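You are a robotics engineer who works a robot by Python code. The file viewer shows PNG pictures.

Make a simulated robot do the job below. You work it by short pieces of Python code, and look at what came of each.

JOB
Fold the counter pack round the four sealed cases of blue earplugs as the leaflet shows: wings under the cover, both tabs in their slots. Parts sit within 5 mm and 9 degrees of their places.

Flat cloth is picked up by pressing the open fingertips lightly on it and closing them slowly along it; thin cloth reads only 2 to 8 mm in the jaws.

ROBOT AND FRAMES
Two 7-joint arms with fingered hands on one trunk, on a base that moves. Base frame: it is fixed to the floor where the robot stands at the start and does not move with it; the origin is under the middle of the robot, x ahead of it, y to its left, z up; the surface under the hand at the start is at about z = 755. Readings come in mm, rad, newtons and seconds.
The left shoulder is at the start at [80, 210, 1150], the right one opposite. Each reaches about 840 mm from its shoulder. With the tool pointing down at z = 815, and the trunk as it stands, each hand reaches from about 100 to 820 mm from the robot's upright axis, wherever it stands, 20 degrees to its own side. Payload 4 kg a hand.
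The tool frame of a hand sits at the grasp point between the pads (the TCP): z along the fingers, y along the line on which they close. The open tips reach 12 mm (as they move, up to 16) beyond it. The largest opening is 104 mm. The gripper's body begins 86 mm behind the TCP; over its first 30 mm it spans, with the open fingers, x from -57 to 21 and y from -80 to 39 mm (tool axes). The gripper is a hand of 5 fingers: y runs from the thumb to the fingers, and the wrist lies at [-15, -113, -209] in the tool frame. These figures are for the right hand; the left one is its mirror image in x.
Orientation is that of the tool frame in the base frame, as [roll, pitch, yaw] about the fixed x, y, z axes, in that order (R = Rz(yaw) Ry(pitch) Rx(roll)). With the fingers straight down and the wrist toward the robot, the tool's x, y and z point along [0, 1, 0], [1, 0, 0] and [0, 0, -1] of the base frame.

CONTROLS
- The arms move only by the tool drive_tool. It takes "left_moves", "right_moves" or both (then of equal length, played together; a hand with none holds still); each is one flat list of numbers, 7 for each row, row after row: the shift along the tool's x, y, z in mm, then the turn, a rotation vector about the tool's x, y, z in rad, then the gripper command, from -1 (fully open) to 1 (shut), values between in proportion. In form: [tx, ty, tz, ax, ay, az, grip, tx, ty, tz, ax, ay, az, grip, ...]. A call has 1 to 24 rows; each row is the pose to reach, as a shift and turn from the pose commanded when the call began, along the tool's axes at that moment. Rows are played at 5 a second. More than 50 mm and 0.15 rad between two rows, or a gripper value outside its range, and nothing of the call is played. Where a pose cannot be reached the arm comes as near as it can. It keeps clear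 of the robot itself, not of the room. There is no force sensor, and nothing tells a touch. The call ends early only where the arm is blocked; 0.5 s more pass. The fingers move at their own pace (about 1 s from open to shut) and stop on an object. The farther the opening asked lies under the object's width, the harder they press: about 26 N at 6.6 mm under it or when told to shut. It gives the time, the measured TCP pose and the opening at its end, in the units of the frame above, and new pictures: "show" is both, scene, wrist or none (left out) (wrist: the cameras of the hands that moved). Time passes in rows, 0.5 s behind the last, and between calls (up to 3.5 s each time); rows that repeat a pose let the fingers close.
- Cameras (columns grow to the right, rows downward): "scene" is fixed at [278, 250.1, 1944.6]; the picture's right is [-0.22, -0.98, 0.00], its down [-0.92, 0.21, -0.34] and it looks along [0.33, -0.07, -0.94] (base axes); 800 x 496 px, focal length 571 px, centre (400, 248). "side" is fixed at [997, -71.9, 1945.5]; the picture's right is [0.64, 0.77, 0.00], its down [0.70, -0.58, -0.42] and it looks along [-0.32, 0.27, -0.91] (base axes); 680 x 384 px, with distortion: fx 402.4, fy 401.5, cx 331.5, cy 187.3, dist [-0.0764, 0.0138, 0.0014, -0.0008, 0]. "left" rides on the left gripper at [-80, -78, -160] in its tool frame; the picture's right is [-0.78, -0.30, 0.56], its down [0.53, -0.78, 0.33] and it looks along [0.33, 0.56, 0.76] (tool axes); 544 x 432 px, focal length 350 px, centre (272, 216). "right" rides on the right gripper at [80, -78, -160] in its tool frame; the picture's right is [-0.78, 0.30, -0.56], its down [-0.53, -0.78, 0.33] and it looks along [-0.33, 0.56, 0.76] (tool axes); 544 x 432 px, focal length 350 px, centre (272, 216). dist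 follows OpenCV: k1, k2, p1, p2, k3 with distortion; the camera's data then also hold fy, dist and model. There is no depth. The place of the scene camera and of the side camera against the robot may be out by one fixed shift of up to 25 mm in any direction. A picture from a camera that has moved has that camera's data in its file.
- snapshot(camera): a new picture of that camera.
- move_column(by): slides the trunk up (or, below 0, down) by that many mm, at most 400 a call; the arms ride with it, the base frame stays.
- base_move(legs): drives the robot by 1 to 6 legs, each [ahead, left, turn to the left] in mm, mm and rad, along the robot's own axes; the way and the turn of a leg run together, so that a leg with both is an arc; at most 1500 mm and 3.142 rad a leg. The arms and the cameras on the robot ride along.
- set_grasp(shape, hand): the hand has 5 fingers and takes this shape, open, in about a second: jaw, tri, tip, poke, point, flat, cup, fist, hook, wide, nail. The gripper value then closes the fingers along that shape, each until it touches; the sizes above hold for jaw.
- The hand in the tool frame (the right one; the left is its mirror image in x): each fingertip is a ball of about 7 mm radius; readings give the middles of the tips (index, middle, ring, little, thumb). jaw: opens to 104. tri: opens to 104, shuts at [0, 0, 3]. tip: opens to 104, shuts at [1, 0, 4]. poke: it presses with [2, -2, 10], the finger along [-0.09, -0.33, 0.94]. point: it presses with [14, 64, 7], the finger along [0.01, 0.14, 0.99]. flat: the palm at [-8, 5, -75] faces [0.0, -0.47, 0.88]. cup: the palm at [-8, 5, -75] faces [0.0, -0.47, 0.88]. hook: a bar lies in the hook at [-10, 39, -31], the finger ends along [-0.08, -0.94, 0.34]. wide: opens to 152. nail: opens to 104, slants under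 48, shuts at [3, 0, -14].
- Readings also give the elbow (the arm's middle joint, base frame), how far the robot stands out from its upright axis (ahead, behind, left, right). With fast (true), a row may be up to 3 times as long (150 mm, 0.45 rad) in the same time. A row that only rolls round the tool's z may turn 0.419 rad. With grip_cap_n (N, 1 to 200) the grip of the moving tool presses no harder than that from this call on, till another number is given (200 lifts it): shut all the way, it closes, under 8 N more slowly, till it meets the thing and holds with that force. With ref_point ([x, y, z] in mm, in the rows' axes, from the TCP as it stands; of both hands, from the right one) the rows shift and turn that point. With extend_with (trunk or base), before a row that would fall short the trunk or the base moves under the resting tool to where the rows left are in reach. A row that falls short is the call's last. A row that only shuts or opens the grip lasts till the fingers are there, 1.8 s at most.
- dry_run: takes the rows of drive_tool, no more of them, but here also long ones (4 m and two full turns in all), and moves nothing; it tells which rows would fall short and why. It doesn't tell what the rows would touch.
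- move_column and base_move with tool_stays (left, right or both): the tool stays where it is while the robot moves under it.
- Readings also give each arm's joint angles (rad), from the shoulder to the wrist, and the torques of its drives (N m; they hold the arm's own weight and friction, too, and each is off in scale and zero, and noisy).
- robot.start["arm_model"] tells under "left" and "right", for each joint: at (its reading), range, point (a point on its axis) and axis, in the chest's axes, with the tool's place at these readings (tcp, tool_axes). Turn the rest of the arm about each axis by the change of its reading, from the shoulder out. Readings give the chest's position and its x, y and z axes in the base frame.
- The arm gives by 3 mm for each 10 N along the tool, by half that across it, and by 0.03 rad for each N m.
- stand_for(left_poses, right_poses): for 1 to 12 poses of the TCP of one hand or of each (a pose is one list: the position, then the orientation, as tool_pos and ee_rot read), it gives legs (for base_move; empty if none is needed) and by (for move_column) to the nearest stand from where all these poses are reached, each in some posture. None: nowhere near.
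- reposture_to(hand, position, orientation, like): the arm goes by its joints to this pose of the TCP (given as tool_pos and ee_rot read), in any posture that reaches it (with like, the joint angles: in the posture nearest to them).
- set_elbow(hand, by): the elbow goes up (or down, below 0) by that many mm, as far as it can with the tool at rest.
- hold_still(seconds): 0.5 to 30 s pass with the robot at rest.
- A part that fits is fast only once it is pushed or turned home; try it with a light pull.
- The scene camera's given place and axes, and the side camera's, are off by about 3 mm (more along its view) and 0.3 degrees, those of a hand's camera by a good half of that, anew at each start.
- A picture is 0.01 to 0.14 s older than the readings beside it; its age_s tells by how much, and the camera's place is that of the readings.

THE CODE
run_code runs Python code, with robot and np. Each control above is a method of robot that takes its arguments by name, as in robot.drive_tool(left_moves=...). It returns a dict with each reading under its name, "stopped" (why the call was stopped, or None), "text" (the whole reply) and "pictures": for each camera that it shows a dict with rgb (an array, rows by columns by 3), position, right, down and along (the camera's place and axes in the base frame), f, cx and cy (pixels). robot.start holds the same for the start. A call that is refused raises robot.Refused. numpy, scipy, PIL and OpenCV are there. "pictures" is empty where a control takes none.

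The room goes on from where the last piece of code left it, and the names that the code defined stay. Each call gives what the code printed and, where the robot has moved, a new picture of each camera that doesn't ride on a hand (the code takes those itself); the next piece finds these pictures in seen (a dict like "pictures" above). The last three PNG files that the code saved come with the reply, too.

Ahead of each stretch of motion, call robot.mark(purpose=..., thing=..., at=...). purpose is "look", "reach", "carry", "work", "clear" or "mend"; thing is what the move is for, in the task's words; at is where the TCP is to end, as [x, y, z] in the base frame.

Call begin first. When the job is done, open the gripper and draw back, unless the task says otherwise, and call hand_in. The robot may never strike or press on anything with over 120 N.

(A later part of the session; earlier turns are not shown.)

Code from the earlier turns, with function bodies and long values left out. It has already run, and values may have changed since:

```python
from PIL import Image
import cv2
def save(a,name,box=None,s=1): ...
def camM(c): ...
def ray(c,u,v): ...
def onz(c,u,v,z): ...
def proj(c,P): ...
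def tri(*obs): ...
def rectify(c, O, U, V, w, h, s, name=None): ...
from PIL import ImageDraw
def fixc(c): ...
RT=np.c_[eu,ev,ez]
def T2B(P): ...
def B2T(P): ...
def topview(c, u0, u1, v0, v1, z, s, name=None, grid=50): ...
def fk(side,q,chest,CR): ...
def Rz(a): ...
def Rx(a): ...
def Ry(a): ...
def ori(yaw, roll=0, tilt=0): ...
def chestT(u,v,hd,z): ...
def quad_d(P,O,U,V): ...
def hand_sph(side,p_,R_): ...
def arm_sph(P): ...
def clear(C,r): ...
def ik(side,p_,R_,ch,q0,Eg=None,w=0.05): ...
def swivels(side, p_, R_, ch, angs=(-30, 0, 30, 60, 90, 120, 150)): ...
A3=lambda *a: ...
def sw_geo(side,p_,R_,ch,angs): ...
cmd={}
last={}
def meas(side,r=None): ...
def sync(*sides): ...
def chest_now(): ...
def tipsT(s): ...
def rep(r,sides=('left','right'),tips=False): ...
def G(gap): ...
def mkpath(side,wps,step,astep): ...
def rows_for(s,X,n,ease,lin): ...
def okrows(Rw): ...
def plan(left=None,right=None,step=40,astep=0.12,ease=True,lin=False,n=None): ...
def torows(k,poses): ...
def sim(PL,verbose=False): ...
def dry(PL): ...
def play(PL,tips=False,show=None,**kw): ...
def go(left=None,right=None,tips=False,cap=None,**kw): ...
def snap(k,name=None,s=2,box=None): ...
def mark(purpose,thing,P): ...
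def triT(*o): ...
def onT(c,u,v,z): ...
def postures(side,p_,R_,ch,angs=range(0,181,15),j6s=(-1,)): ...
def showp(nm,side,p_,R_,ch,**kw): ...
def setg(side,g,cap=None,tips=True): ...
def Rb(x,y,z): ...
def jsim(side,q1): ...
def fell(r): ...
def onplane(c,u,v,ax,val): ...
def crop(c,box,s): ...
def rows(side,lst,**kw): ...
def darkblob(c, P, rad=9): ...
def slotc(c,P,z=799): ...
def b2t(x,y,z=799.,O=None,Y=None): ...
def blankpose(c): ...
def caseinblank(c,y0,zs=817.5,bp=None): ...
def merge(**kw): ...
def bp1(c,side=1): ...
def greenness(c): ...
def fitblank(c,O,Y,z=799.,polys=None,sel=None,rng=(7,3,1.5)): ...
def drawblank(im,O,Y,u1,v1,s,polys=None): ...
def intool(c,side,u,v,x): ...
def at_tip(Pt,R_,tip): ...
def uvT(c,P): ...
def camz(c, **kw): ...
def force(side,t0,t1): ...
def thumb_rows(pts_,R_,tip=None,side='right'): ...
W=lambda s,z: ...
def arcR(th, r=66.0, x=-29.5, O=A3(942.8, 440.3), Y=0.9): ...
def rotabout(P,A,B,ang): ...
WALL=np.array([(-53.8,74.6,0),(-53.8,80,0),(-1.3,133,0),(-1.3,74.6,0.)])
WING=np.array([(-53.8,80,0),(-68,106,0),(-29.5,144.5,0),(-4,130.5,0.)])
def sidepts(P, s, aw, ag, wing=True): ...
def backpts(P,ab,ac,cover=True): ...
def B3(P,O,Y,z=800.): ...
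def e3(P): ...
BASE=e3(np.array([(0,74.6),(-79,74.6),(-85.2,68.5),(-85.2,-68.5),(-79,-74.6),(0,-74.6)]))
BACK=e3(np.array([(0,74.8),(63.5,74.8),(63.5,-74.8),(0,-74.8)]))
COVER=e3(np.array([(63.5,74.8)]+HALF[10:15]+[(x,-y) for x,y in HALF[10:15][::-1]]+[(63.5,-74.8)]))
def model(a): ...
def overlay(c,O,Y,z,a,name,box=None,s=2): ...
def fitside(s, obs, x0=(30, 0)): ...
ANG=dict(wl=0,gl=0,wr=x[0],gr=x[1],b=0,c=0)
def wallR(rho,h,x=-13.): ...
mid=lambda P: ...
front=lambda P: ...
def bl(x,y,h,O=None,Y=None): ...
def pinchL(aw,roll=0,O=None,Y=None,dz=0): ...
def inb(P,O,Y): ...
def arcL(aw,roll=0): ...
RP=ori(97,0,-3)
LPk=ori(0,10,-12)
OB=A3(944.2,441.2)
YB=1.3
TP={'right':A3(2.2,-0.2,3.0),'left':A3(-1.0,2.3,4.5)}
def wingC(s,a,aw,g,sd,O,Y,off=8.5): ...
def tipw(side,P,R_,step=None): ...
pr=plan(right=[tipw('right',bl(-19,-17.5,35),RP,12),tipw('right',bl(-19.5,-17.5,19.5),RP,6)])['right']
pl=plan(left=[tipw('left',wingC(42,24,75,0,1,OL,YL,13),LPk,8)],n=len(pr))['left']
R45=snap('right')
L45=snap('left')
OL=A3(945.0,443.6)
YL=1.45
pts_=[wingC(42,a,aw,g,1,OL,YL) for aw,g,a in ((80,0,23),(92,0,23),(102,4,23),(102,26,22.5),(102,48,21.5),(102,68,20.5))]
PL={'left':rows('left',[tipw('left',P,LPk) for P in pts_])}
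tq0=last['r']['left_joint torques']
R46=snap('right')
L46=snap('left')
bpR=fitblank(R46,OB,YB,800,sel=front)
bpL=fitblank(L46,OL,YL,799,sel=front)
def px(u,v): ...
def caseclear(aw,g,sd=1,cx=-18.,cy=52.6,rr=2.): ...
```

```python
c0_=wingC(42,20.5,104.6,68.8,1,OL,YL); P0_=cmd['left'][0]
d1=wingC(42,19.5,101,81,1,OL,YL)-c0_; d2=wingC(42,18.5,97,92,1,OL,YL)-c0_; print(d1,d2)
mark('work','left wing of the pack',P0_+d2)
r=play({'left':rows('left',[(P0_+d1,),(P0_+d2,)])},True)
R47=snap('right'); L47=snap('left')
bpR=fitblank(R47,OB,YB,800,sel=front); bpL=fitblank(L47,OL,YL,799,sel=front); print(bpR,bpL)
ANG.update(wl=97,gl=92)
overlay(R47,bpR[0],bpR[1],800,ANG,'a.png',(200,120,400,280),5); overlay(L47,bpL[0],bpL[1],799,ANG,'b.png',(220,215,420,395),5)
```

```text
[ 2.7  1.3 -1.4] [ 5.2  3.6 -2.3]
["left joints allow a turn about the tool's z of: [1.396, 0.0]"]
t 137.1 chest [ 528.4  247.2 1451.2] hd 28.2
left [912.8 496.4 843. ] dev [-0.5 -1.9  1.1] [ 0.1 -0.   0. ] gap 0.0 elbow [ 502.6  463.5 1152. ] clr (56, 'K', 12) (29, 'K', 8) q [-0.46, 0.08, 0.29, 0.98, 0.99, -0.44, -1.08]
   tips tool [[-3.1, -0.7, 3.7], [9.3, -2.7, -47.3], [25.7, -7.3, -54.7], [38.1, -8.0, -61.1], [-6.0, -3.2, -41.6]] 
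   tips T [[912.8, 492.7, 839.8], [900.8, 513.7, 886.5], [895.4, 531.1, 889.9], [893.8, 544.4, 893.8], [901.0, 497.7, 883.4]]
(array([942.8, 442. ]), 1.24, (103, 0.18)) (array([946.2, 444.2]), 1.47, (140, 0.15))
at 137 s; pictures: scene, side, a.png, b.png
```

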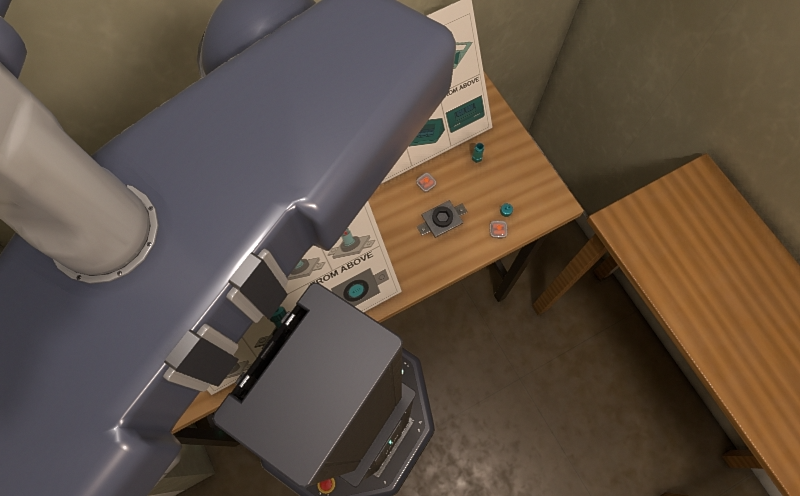

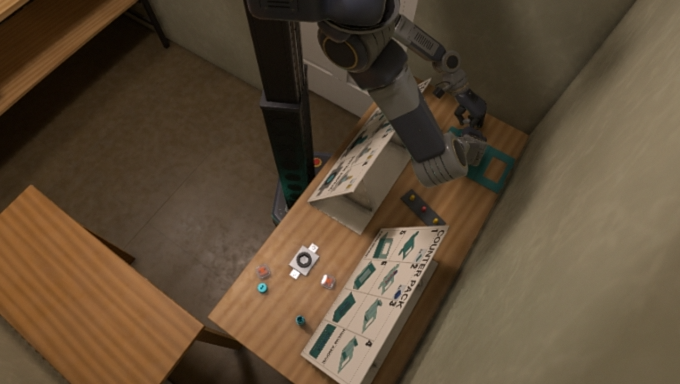

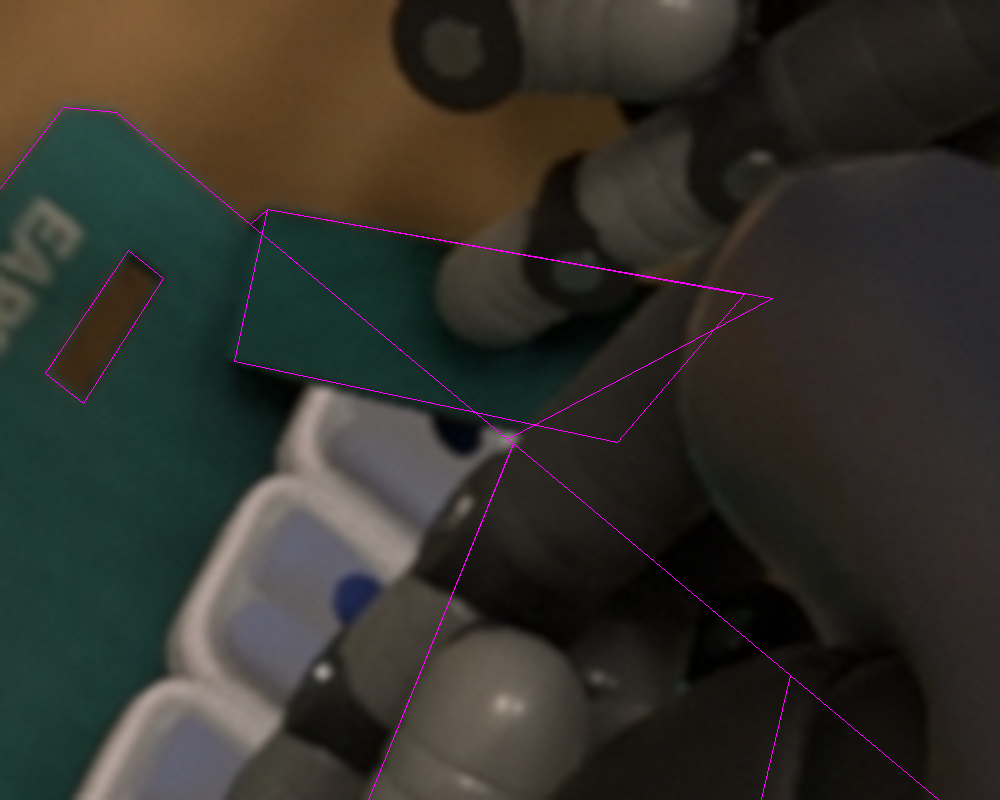

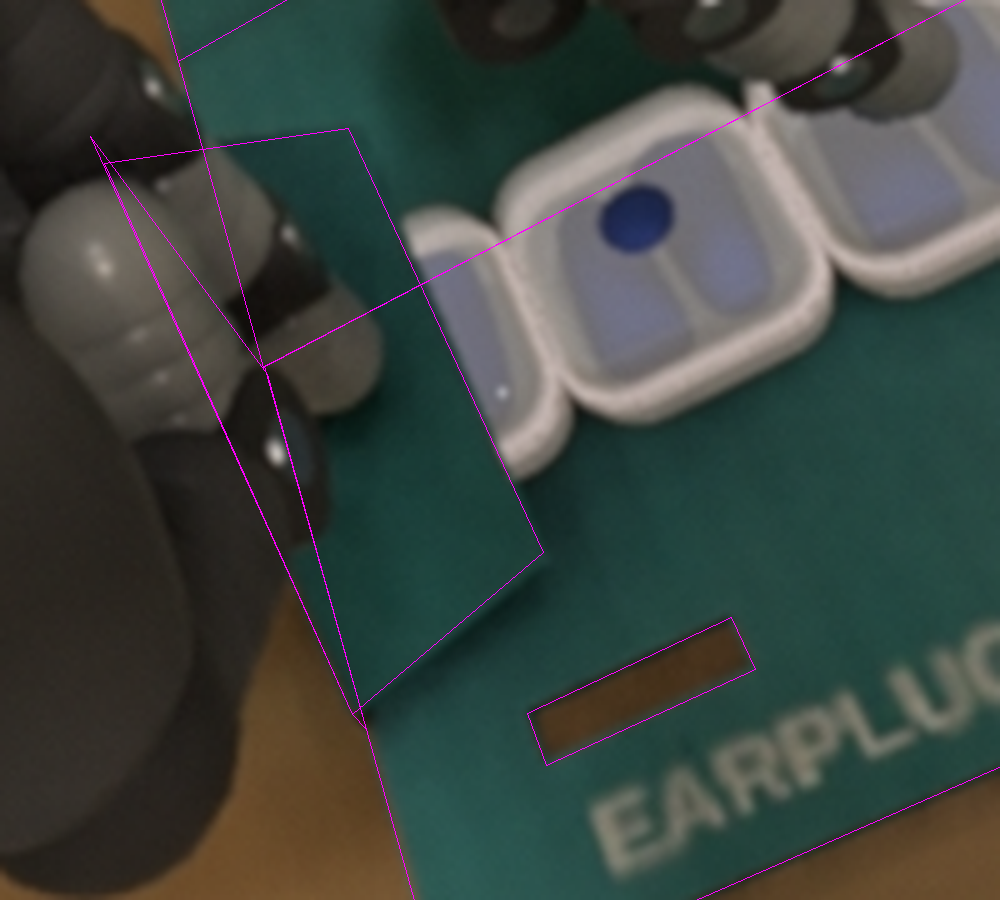

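```python
r=robot.hold_still(seconds=4); last['r']=r
POKE=[((2,-1,3),7),((3.5,4,-12),8),((5,12,-32),10),((6,20,-50),11),((7,28,-68),14),((-10,28,-22),10),((-10,6,-30),8),((-10,28,-45),11),((-10,28,-68),13),((-27,26,-29),10),((-26,4,-38),8),((-28,26,-72),13),((-43,20,-40),9),((-45,20,-78),13),((6,-3,-41),8),((8,-26,-36),9),((8,-34,-50),11),((8,-42,-65),13),((3,-35,-90),20)]
def fing(side,p_,R_,L=None):
    L=L or POKE; m=A3(1,1,1) if side=='right' else A3(-1,1,1)
    return np.array([p_+R_@(A3(*a)*m) for a,_ in L]),np.array([r_ for _,r_ in L],float)
def drawsph(c,C,rr,name,s=2):
    im=Image.fromarray(np.asarray(c['rgb']).astype(np.uint8)).resize((544*s,432*s),Image.LANCZOS); d=ImageDraw.Draw(im)
    uv=(proj(c,T2B(C))+.5)*s; z=(T2B(C)-c['position'])@np.array(c['along'])
    for (u,v),r_,zz_ in zip(uv,rr,z):
        if zz_>20: q=r_*350/zz_*s; d.ellipse([u-q,v-q,u+q,v+q],outline=(255,255,0))
    im.save(name)
R48=snap('right'); L48=snap('left')
drawsph(R48,*fing('left',*meas('left')),'a.png'); drawsph(L48,*fing('right',*meas('right')),'b.png')
```

```text
at 141 s; pictures: scene, side, a.png, b.png
```

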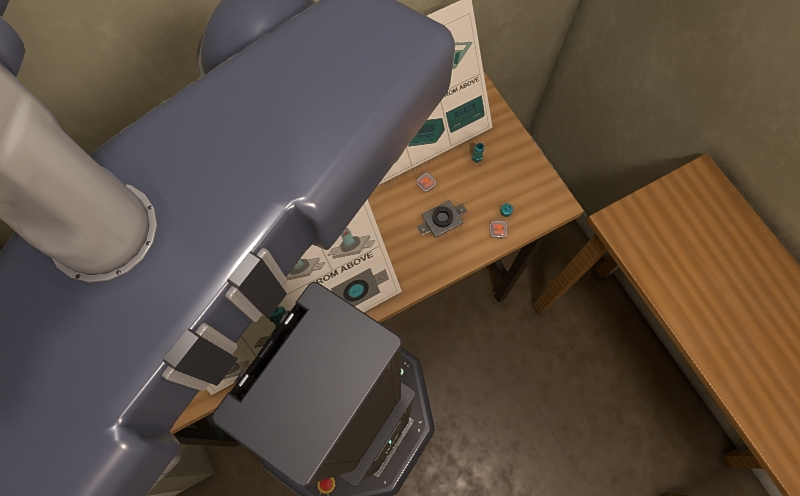

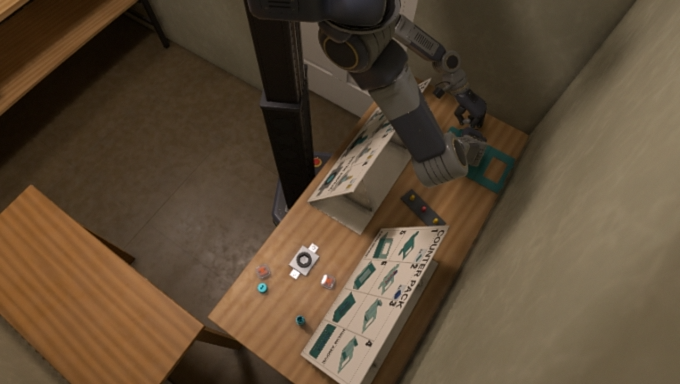

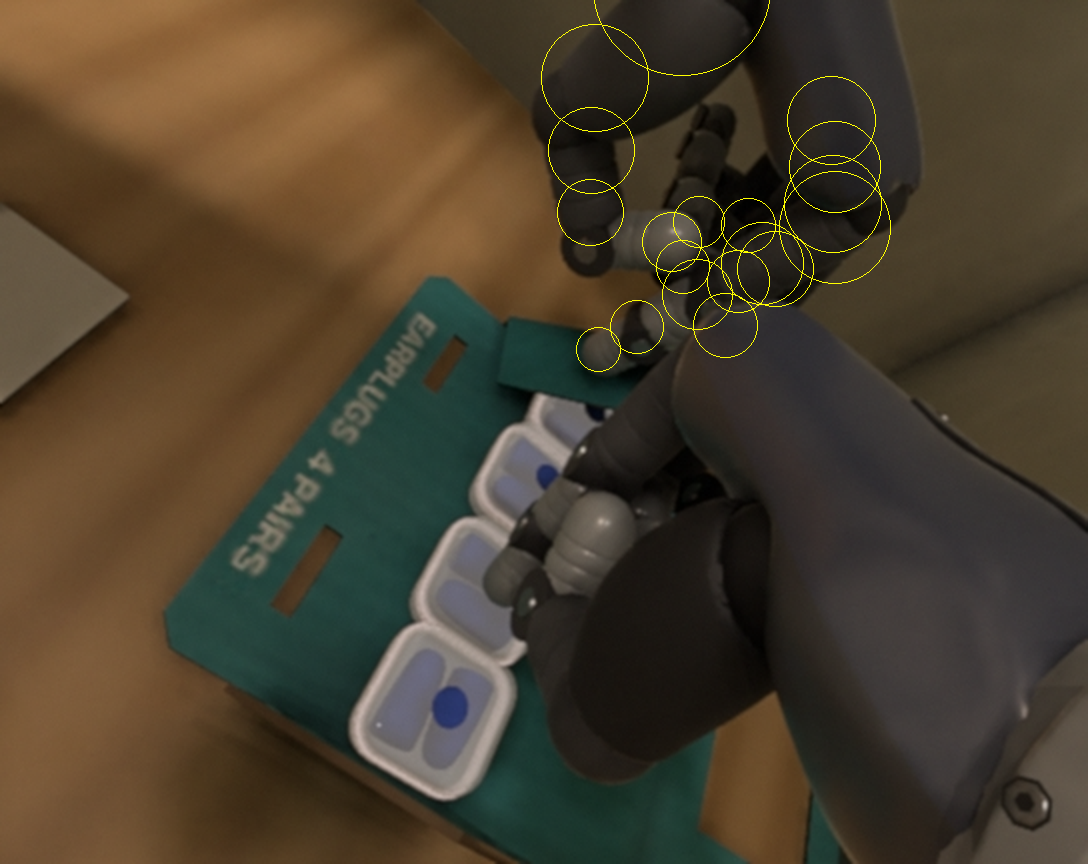

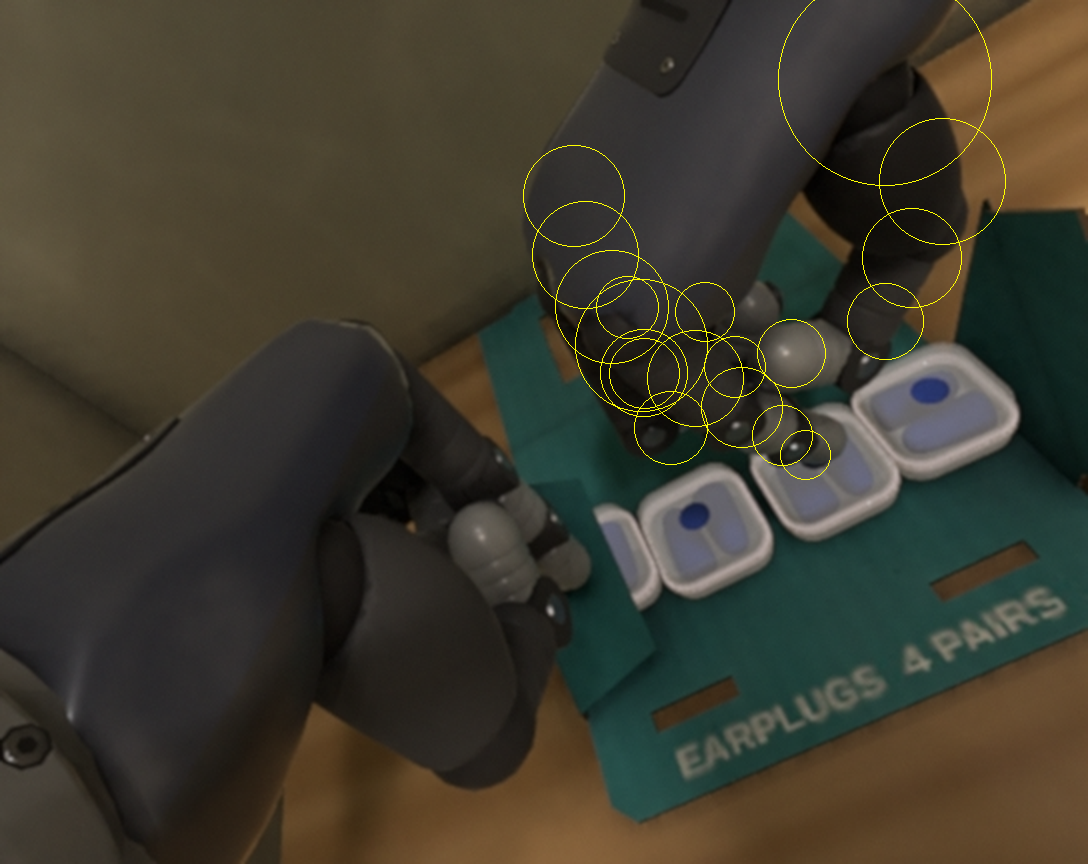

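```python
rep(last['r'],('left','right'),True)
bpR=fitblank(R48,OB,YB,800,sel=front); bpL=fitblank(L48,OL,YL,799,sel=front); print(bpR,bpL)
def btop(c,bp,z,name,x0=-90,x1=20,y0=-85,y1=85,s=6,cases=True):
    O,Y=bp[0],bp[1]; R_=RT@Rz(Y)
    im=Image.fromarray(rectify(c,T2B(b2t(x1,y1,z,O,Y)),-R_[:,1],-R_[:,0],y1-y0,x1-x0,s)); d=ImageDraw.Draw(im)
    f_=lambda x,y:((y1-y)*s,(x1-x)*s)
    if cases:
        for yc in (55.5,18.5,-18.5,-55.5):
            d.line([f_(-19.5+a,yc+b) for a,b in ((17.5,17.5),(17.5,-17.5),(-17.5,-17.5),(-17.5,17.5),(17.5,17.5))],fill=(255,255,0))
            x,y=f_(-19.5,yc); d.line([x-5,y,x+5,y],fill=(255,255,0)); d.line([x,y-5,x,y+5],fill=(255,255,0))
    if name: im.save(name)
    return im
btop(L48,bpL,816.5,'a.png'); btop(R48,bpR,817.5,'b.png')
for y0 in (18.5,-55.5): print(caseinblank(R48,y0,817.5,bpR),caseinblank(L48,y0,816.5,bpL))
```

```text
t 141.2 chest [ 527.3  248.2 1451.1] hd 28.2
left [912.7 496.3 842.9] dev [-0.6 -2.   1. ] [ 0.1 -0.   0. ] gap 0.0 elbow [ 502.4  463.4 1149. ] clr (57, 'K', 12) (29, 'K', 8) q [-0.46, 0.07, 0.29, 0.98, 0.99, -0.44, -1.08]
   tips tool [[-2.1, 1.4, 3.3], [9.3, -2.7, -47.3], [25.7, -7.3, -54.7], [38.1, -8.0, -61.1], [-6.0, -3.2, -41.6]] 
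   tips T [[914.7, 493.7, 840.4], [900.7, 513.6, 886.4], [895.3, 531.1, 889.8], [893.7, 544.4, 893.7], [900.8, 497.6, 883.3]]
right [925.6 425.8 826.9] dev [-1.7  2.2  4.4] [ 0.2  0.1 -0.3] gap 0.0 elbow [ 911.    91.2 1241.7] clr (107, 'wallB', 13) (79, 'Ks1', 8) q [0.44, 0.77, -2.05, 0.82, 2.34, -0.27, -1.54]
   tips tool [[3.8, -8.0, -0.7], [-9.4, -4.6, -47.3], [-25.0, -6.6, -56.5], [-37.6, -7.7, -61.8], [6.3, -2.6, -40.9]] 
   tips T [[922.8, 417.4, 827.2], [935.9, 419.7, 873.8], [951.7, 419.0, 882.9], [964.4, 419.0, 888.1], [920.0, 420.2, 867.6]]
(array([944.4, 441.4]), 1.08, (110, 0.12)) (array([946.3, 443.8]), 1.35, (139, 0.16))
[-20.2  17.9] [-19.1  17.4]
[-17.9 -57.8] [-17.9 -58.1]
at 141 s; pictures: a.png, b.png
```

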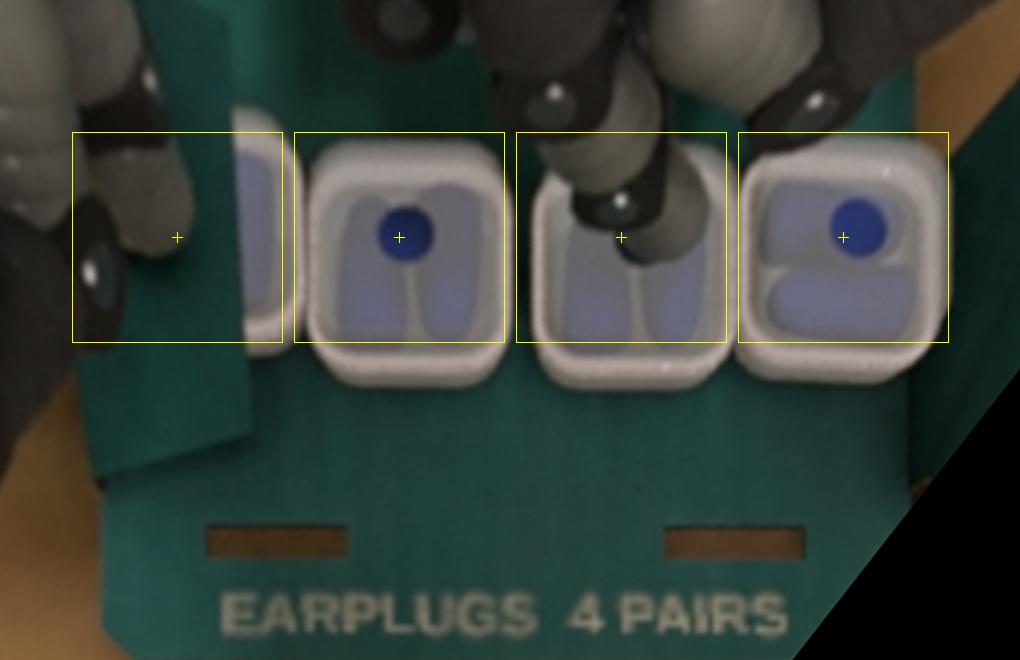

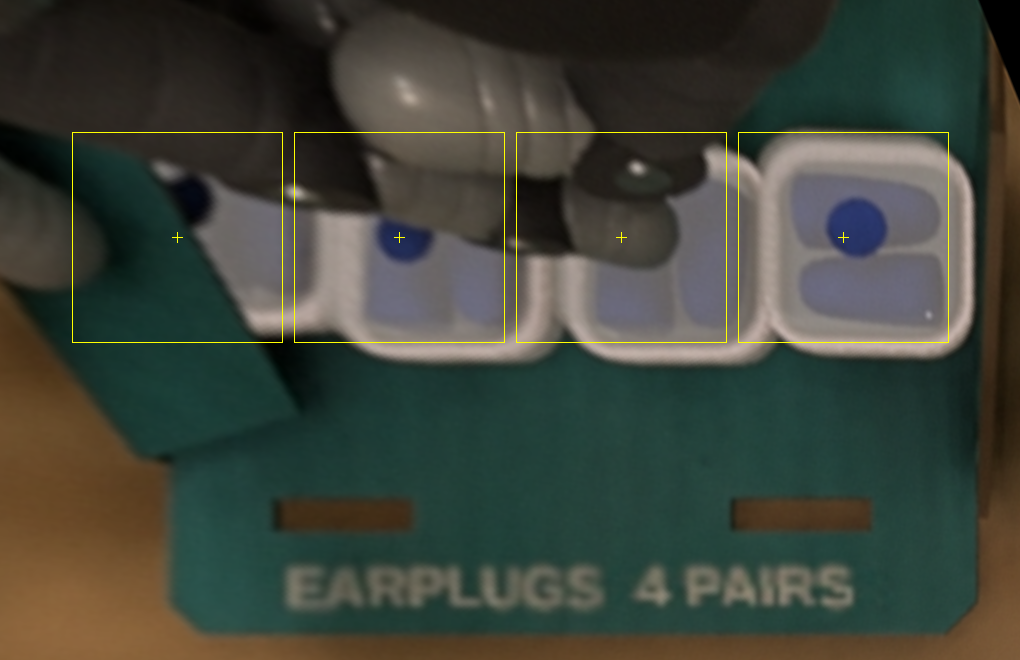

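```python
ims=[]
for c in (L45,L46,L47,L48):
    b=fitblank(c,OL,YL,799,sel=front); ims.append(btop(c,b,816.5,None,-60,20,-5,85,5))
W_=Image.new('RGB',(900,800))
for i,im in enumerate(ims): W_.paste(im,((i%2)*450,(i//2)*400))
W_.save('a.png')
POKE[15]=((8,-22,-27),9); POKE[16]=((8,-32,-46),11); POKE[17]=((8,-42,-60),13)
def polypts(pl,st=2.5):
    pl=np.array(pl,float); out=[]
    for a,b in zip(pl,np.roll(pl,-1,0)): out+=list(np.linspace(a,b,int(np.linalg.norm(b-a)/st)+2))
    mn,mx=pl.min(0),pl.max(0)
    for x in np.arange(mn[0],mx[0],st):
        for y in np.arange(mn[1],mx[1],st):
            if cv2.pointPolygonTest(pl[:,:2].astype(np.float32),(float(x),float(y)),False)>0: out.append(A3(x,y,0))
    return np.array(out)
PW,PG=polypts(WALL),polypts(WING); PB=polypts(BACK,3); PC=polypts(COVER,3); PC=PC[~((PC[:,0]>85)&(PC[:,0]<136)&(np.abs(PC[:,1])<43.2))]
PBASE=polypts(BASE,4)
PCS=np.array([(x,y,17) for x in np.arange(-37,-1.9,3.5) for y in np.arange(-70,70.1,3.5)])
def parts(a,O,Y):
    D_={'wl':sidepts(PW,1,a['wl'],0,False),'gl':sidepts(PG,1,a['wl'],a['gl']),'wr':sidepts(PW,-1,a['wr'],0,False),'gr':sidepts(PG,-1,a['wr'],a['gr']),'b':backpts(PB,a['b'],0,False),'c':backpts(PC,a['b'],a['c']),'base':PBASE,'cases':PCS}
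    return {k:B3(v,O,Y,800) for k,v in D_.items()}
from scipy.spatial.distance import cdist
def partclr(side,p_,R_,D_,L=None,skip=1):
    C,rr=fing(side,p_,R_,L); C,rr=C[skip:],rr[skip:]; o={}
    for k,P in D_.items():
        d=cdist(C,P).min(1)-rr
        if d.min()<15: o[k]=(round(d.min()),int(d.argmin())+skip)
    return o
def hh(pl_,pr_,LL=None,LR=None):
    a=[np.concatenate(x) for x in zip(fing('left',*pl_[:2],LL),hand_sph('left',*pl_[:2]))]; b=[np.concatenate(x) for x in zip(fing('right',*pr_[:2],LR),hand_sph('right',*pr_[:2]))]
    d=cdist(a[0],b[0])-a[1][:,None]-b[1][None]; i,j=np.unravel_index(d.argmin(),d.shape); return round(d.min()),int(i),int(j)
OL=A3(946.0,443.8); YL=1.35; OB=A3(944.0,441.5); YB=1.2
def bL(x,y,h): return bl(x,y,h,OL,YL)
ANG.update(wl=77,gl=66,wr=82,gr=0); D_=parts(ANG,OL,YL)
for o in ((0,10,25),(-20,5,20),(-40,0,15),(-40,0,25),(-20,0,30),(-60,-10,20)):
    R_=ori(*o); p_=at_tip(bL(5,52.6,10),R_,TP['left']); print(o,partclr('left',p_,R_,D_),clear(*hand_sph('left',p_,R_)),hh((p_,R_),cmd['right']))
for o in ((-40,0,-19),(-30,5,-19),(-50,0,-19)):
    R_=ori(*o); p_=at_tip(bL(-19.5,17.6,24),R_,TP['left']); print(o,partclr('left',p_,R_,D_),clear(*hand_sph('left',p_,R_)))
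```

```text
(0, 10, 25) {'gl': (6, 16), 'b': (8, 5), 'cases': (10, 1)} (96, 'wallB', 6) (26, 15, 5)
(-20, 5, 20) {'gl': (2, 16), 'b': (13, 5), 'cases': (8, 1)} (89, 'wallB', 7) (14, 25, 26)
(-40, 0, 15) {'gl': (-5, 16), 'cases': (5, 1)} (89, 'wallB', 7) (-4, 25, 26)
(-40, 0, 25) {'gl': (5, 16), 'b': (11, 5), 'cases': (6, 1)} (81, 'wallB', 7) (-3, 23, 26)
(-20, 0, 30) {'gl': (12, 16), 'b': (8, 5), 'cases': (9, 1)} (80, 'wallB', 7) (3, 23, 26)
(-60, -10, 20) {'gl': (-5, 16), 'b': (14, 1), 'base': (15, 1), 'cases': (1, 1)} (83, 'K', 8) (-21, 25, 26)
(-40, 0, -19) {'gl': (12, 10), 'cases': (14, 1)} (49, 'K', 8)
(-30, 5, -19) {'gl': (8, 10), 'cases': (14, 1)} (41, 'K', 8)
(-50, 0, -19) {'gl': (11, 15), 'cases': (14, 1)} (45, 'wallL', 0)
at 141 s; pictures: a.png
```

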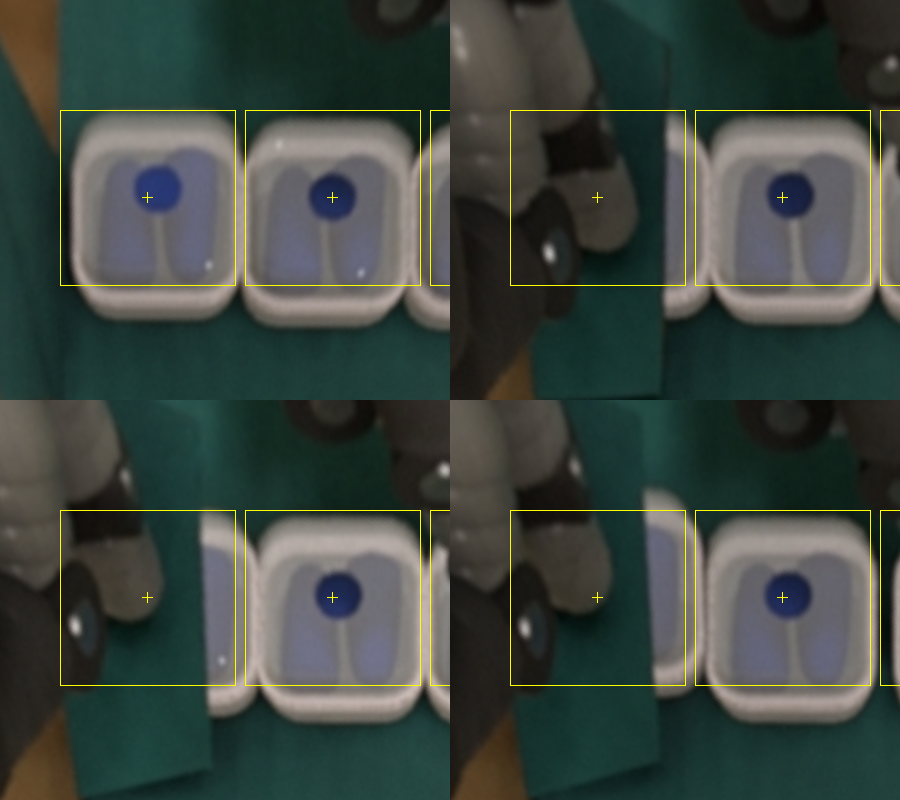

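```python
TP['right']=A3(2.2,-1,3); TP['left']=A3(-2.1,0,3)
LH=ori(-42,0,-19); RW=ori(98,10,-18)
pL,pR=cmd['left'][0],cmd['right'][0]
pl=plan(left=[(pL+A3(-9,0,9),None,None,9),tipw('left',bL(-42,38,58),ori(-14,7,-14),14),tipw('left',bL(-27,20,46),ori(-34,2,-18),16),tipw('left',bL(-19.5,18,31),LH,12)])['left']
SR=50
pr=plan(right=[(pR+A3(0,0,12),None,None,10),tipw('right',bl(-32,-45,72),ori(97,4,-8),32),tipw('right',bl(-44,-82,82),ori(98,8,-14),30),tipw('right',wingC(SR,23,82,0,-1,OB,YB,17)+A3(0,0,10),RW,16),tipw('right',wingC(SR,23,82,0,-1,OB,YB,13),RW,10)])['right']
PL=merge(left=(0,pl),right=(1,pr)); sim(PL)
ANG.update(wl=80,gl=72); D_=parts(ANG,OL,YL); DR=parts(ANG,OB,YB)
for a,b in zip(PL['left'],PL['right']): print(partclr('left',*a[:2],D_,skip=0),partclr('right',*b[:2],DR,skip=0),hh(a,b))
lh=tipw('left',bL(-19.5,18,24),LH)
for aw,g,a in ((82,0,23),(103,4,23),(103,30,22),(103,60,21),(97,90,18.5)):
    w=tipw('right',wingC(SR,a,aw,g,-1,OB,YB),RW); print(aw,g,partclr('right',*w[:2],parts(dict(ANG,wr=aw,gr=g),OB,YB)),hh(lh,w),clear(*hand_sph('right',*w[:2])))
```

```text
sim left 10 rows arm (60, 'K', 12, 0) hand (6, 'K', 8, 4) err 0.0 elbow [ 582.4  483.7 1163.2] [-0.27, 0.35, 0.31, 0.57, 1.12, -0.93, -2.01]
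sim right 10 rows arm (50, 'K', 10, 7) hand (37, 'K', 8, 4) err 0.0 elbow [ 795.   -36.  1202.4] [1.34, 0.55, -2.18, 1.12, 2.24, -0.44, -2.17]
{'wl': (12, 9), 'gl': (-4, 0)} {'gr': (12, 17), 'base': (13, 0), 'cases': (-4, 0)} (29, 25, 4)
{'gl': (2, 0)} {'cases': (1, 0)} (29, 25, 4)
{'gl': (6, 0)} {} (28, 25, 4)
{'gl': (14, 0)} {} (46, 4, 7)
{} {'gr': (13, 0)} (71, 25, 5)
{} {'gr': (8, 0)} (82, 4, 5)
{} {'gr': (9, 0)} (80, 4, 5)
{} {'gr': (6, 1)} (74, 3, 5)
{'gl': (14, 10), 'cases': (13, 0)} {'gr': (6, 1)} (70, 4, 5)
{'gl': (11, 10), 'cases': (7, 0)} {'gr': (6, 1)} (68, 4, 5)
82 0 {'gr': (3, 1)} (63, 4, 5) (61, 'K', 8)
103 4 {'gr': (7, 1)} (40, 4, 5) (59, 'K', 8)
103 30 {'gr': (11, 1)} (31, 4, 5) (61, 'K', 8)
103 60 {'gr': (14, 1)} (23, 4, 5) (67, 'K', 8)
97 90 {'gr': (14, 1)} (26, 4, 5) (75, 'K', 8)
at 141 s; pictures: none, as the robot has not moved
```

```python
pl=plan(left=[(pL+A3(-8,0,9),ori(-3,11,-9),None,9),tipw('left',bL(-41,38,58),ori(-18,11,-6),14),tipw('left',bL(-27,20,46),ori(-35,5,-12),16),tipw('left',bL(-19.5,18,31),LH,12),tipw('left',bL(-19.5,18,20.5),LH,7)])['left']
PL=merge(left=(0,pl),right=(1,pr)); sim(PL)
cl=[clear(*hand_sph('left',*a[:2]))[0] for a in pl]; print(cl)
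for a,b in zip(PL['left'],PL['right']): print(partclr('left',*a[:2],D_,skip=0),partclr('right',*b[:2],DR,skip=0),hh(a,b))
if min(cl)>=20:
    mark('reach','right wing of the pack',pr[-1][0])
    tq0=last['r']['left_joint torques']
    r=play(PL,True)
    R49=snap('right'); L49=snap('left')
    bpR=fitblank(R49,OB,YB,800,sel=front); bpL=fitblank(L49,OL,YL,799,sel=front); print(bpR,bpL)
    overlay(R49,bpR[0],bpR[1],800,ANG,'a.png'); overlay(L49,bpL[0],bpL[1],799,ANG,'b.png')
```

```text
sim left 10 rows arm (61, 'wallL', 13, 7) hand (23, 'K', 8, 1) err 0.0 elbow [ 592.5  485.6 1166.5] [-0.26, 0.39, 0.36, 0.48, 1.12, -0.92, -2.07]
sim right 10 rows arm (50, 'K', 10, 7) hand (37, 'K', 8, 4) err 0.0 elbow [ 795.   -36.  1202.4] [1.34, 0.55, -2.18, 1.12, 2.24, -0.44, -2.17]
[26, 23, 23, 23, 25, 31, 41, 51, 54, 55]
{'wl': (11, 9), 'gl': (-3, 0)} {'gr': (12, 17), 'base': (13, 0), 'cases': (-4, 0)} (30, 2, 4)
{'wl': (15, 9), 'gl': (3, 0)} {'cases': (1, 0)} (29, 25, 4)
{'gl': (9, 0)} {} (25, 25, 4)
{} {} (42, 25, 7)
{} {'gr': (13, 0)} (65, 4, 9)
{} {'gr': (8, 0)} (73, 4, 9)
{} {'gr': (9, 0)} (73, 4, 5)
{'gl': (11, 10), 'cases': (7, 0)} {'gr': (6, 1)} (68, 4, 5)
{'gl': (9, 10), 'cases': (0, 0)} {'gr': (6, 1)} (67, 4, 5)
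{'gl': (8, 10), 'base': (13, 0), 'cases': (-4, 0)} {'gr': (6, 1)} (67, 4, 5)
["left joints allow a turn about the tool's z of: [0.349, -0.873]", "right joints allow a turn about the tool's z of: [0.524, -4.189]"]
t 143.8 chest [ 527.6  245.9 1450.9] hd 28.2
left [929.1 463.5 828.2] dev [ 2.3 -0.   4.9] [-0.5 -0.3 -0.3] gap 0.0 elbow [ 592.1  485.3 1163.2] clr (60, 'wallL', 13) (56, 'K', 8) q [-0.25, 0.38, 0.34, 0.5, 1.13, -0.94, -2.06]
   tips tool [[-1.5, -1.1, 3.7], [9.3, -2.7, -47.3], [25.7, -7.3, -54.7], [38.1, -8.0, -61.1], [-6.0, -3.2, -41.6]] 
   tips T [[928.2, 462.3, 824.3], [921.9, 482.8, 871.9], [927.9, 499.6, 877.2], [934.1, 510.6, 883.0], [912.6, 470.6, 866.4]]
right [911.4 344.4 859. ] dev [-1.3 -1.1  0.8] [-0.  -0.2  0.2] gap 0.0 elbow [ 786.2  -37.3 1199.4] clr (45, 'K', 10) (60, 'K', 8) q [1.39, 0.54, -2.18, 1.14, 2.14, -0.45, -2.12]
   tips tool [[2.9, -0.2, 2.7], [-9.4, -4.6, -47.3], [-25.0, -6.6, -56.5], [-37.6, -7.7, -61.8], [6.3, -2.6, -40.9]] 
   tips T [[908.9, 344.8, 855.9], [915.0, 325.5, 903.5], [929.4, 322.0, 914.1], [941.2, 320.3, 920.9], [900.2, 328.1, 895.4]]
(array([944.2, 441.6]), 1.13, (110, 0.14)) (array([947.9, 442.2]), 0.97, (133, 0.17))
at 144 s; pictures: scene, side, a.png, b.png
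```

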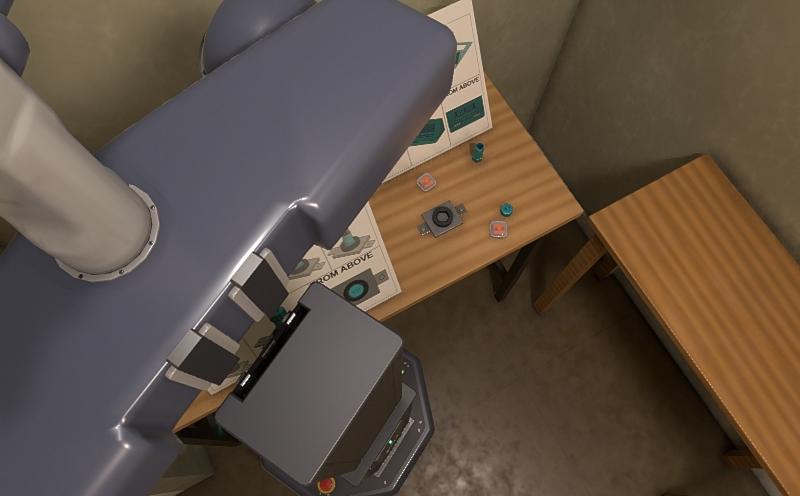

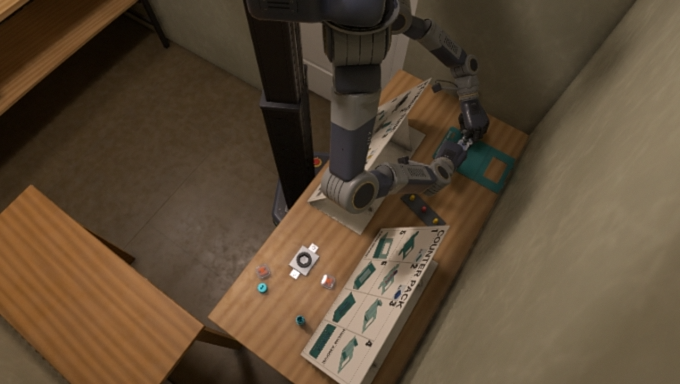

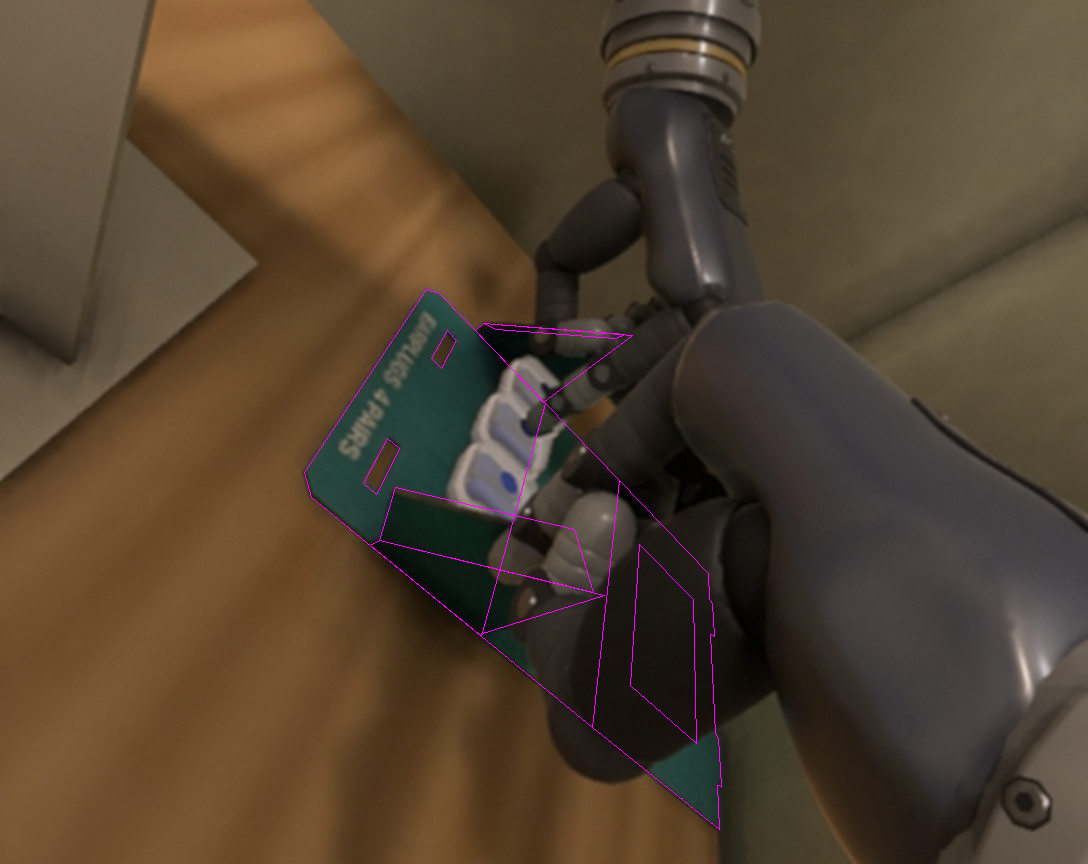

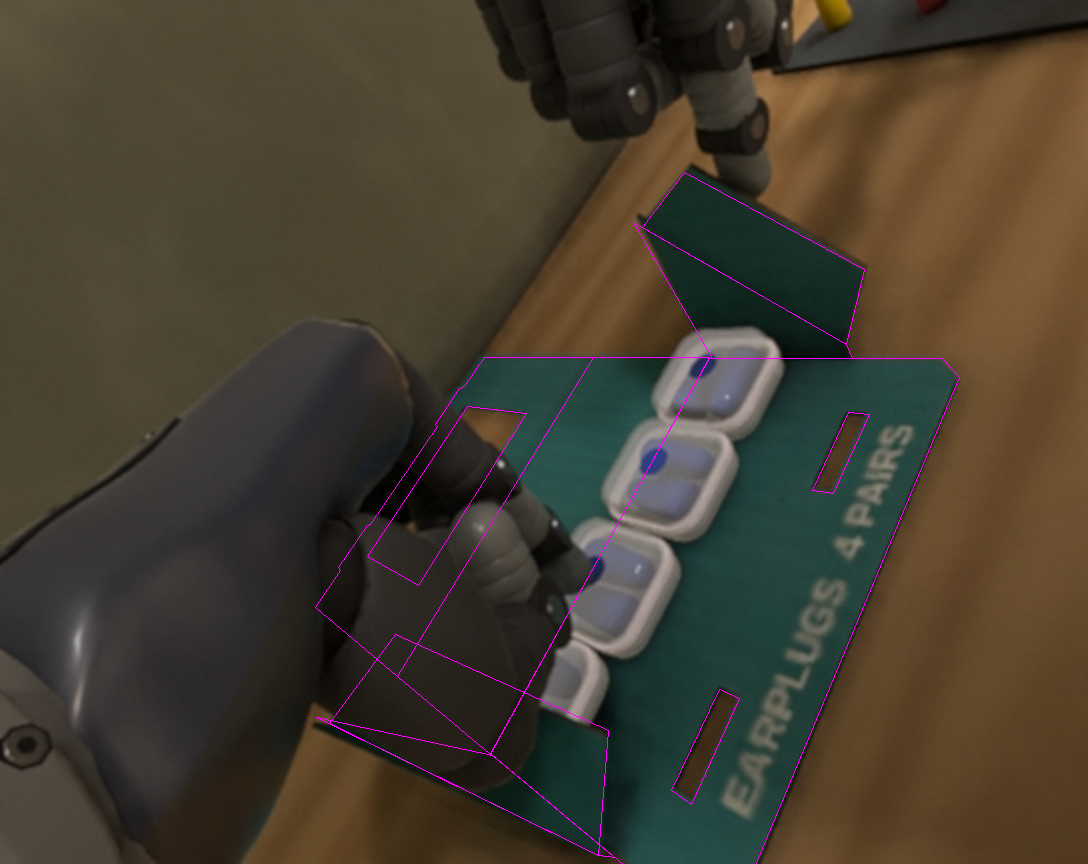

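```python
OB=A3(944.2,441.5); YB=1.15; TP['right']=A3(2.9,-0.5,2.8)
pts_=[wingC(SR,a,aw,g,-1,OB,YB) for aw,g,a in ((85,0,23),(95,0,23),(103,6,23),(103,27,22.5),(103,48,21.5),(103,68,20.5))]
PL={'right':rows('right',[tipw('right',P,RW) for P in pts_])}; sim(PL)
mark('work','right wing of the pack',PL['right'][-1][0])
r=play(PL,True); rep(r,('left',),True)
R50=snap('right'); L50=snap('left')
bpR=fitblank(R50,OB,YB,800,sel=front); bpL=fitblank(L50,OL,YL,799,sel=front); print(bpR,bpL)
ANG.update(wl=78,gl=72,wr=103,gr=68)
overlay(R50,bpR[0],bpR[1],800,ANG,'a.png',(120,140,370,340),4); overlay(L50,bpL[0],bpL[1],799,ANG,'b.png',(260,80,510,330),4)
```

```text
sim right 6 rows arm (47, 'K', 9, 5) hand (60, 'K', 8, 1) err 0.0 elbow [ 801.8    3.6 1185.9] [1.09, 0.46, -1.95, 1.0, 2.14, -0.42, -2.09]
["right joints allow a turn about the tool's z of: [0.698, -4.189]"]
t 145.5 chest [ 527.7  247.  1450.1] hd 28.2
right [915.  393.3 850.7] dev [-2.9  0.2  0.5] [-0.2 -0.2  0.3] gap 0.0 elbow [ 801.4   -1.2 1186.3] clr (46, 'K', 9) (68, 'K', 8) q [1.12, 0.47, -1.98, 1.03, 2.12, -0.41, -2.08]
   tips tool [[3.3, -2.1, 2.2], [-9.4, -4.6, -47.3], [-25.0, -6.6, -56.5], [-37.6, -7.7, -61.8], [5.9, -4.4, -40.9]] 
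   tips T [[912.3, 391.8, 847.4], [918.6, 374.6, 895.2], [933.0, 371.1, 905.9], [944.8, 369.5, 912.6], [904.4, 375.5, 886.7]]
t 145.5 chest [ 527.7  247.  1450.1] hd 28.2
left [931.3 465.  827.2] dev [4.6 1.4 3.9] [-0.3 -0.4 -0.1] gap 0.0 elbow [ 591.6  485.4 1164. ] clr (59, 'wallL', 13) (57, 'wallL', 0) q [-0.25, 0.38, 0.34, 0.51, 1.13, -0.94, -2.06]
   tips tool [[-1.6, 0.4, 2.7], [9.3, -2.7, -47.3], [25.7, -7.3, -54.7], [38.1, -8.0, -61.1], [-6.0, -3.2, -41.6]] 
   tips T [[931.2, 462.9, 824.8], [924.0, 484.2, 870.9], [929.9, 500.9, 876.3], [936.1, 512.0, 882.1], [914.8, 471.8, 865.3]]
(array([945.7, 441.6]), 1.12, (135, 0.21)) (array([948.5, 443. ]), 1.07, (125, 0.19))
at 145 s; pictures: scene, side, a.png, b.png
```

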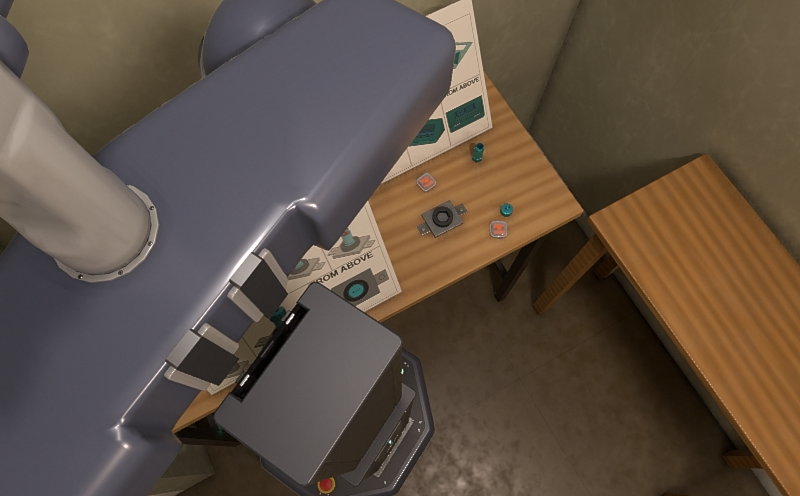

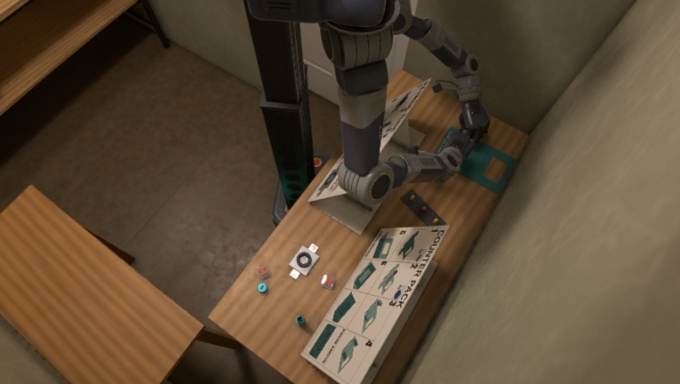

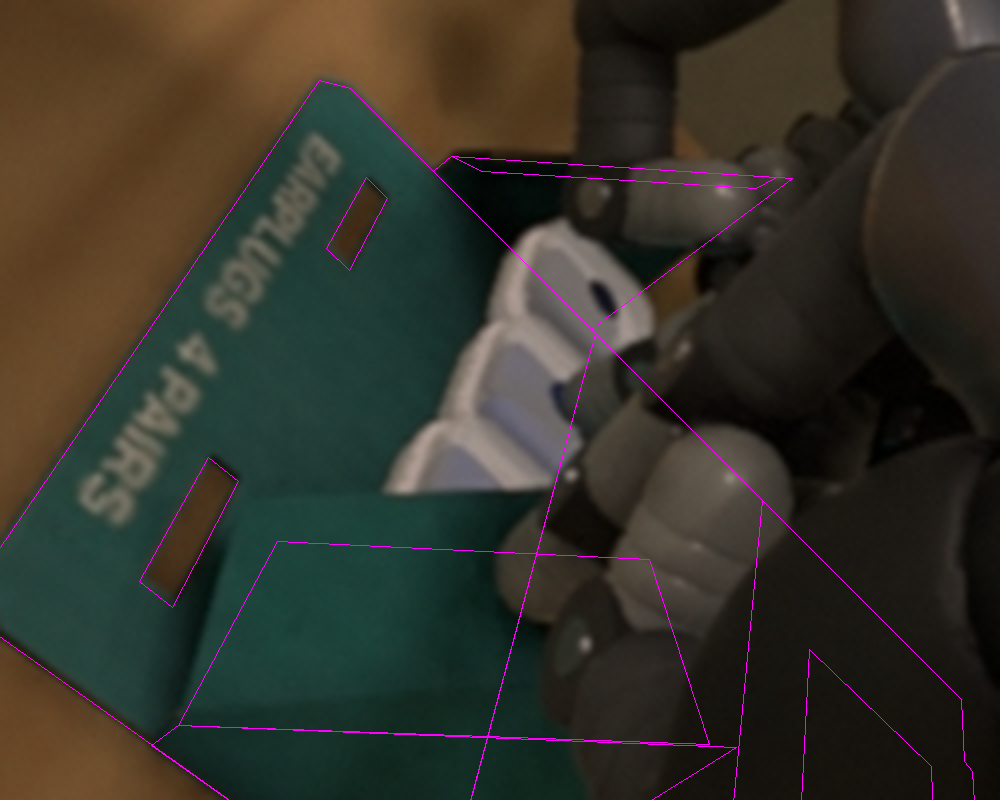

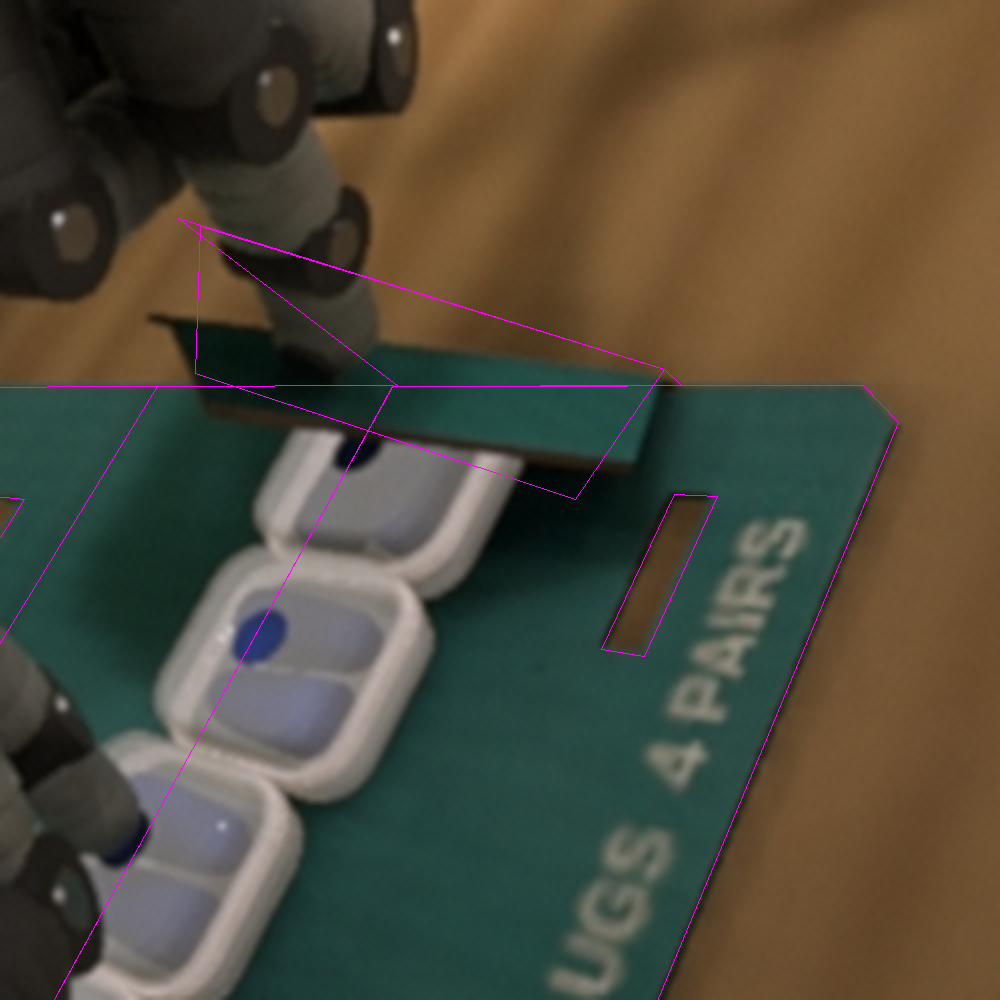

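```python
def zp(u,v,box,s): return (box[0]+u/s-.5,box[1]+v/s-.5)
bl_=(260,80); br_=(120,140)
fL_=(bpL[0],bpL[1],799); fR_=(bpR[0],bpR[1],800)
print(fitside(-1,[(L50,fL_,'top',zp(150,318,bl_,4)),(L50,fL_,'tip',zp(207,415,bl_,4)),(L50,fL_,'near',zp(634,470,bl_,4)),(R50,fR_,'near',zp(240,497,br_,4))],(115,40)))
btop(L50,bpL,816.5,'a.png'); save(L50,'b.png',(240,130,440,370),4.5); save(R50,'c.png',(190,170,320,290),7)
for y0 in (-18.5,-55.5): print(caseinblank(L50,y0,816.5,bpL))
print(caseinblank(R50,55.5,817.5,bpR))
```

```text
(array([119. ,  33.9]), np.float64(1.5176949575942444))
[-19.8 -13.2]
[-18.8 -47.3]
[-7.7 74.4]
at 145 s; pictures: a.png, b.png, c.png
```

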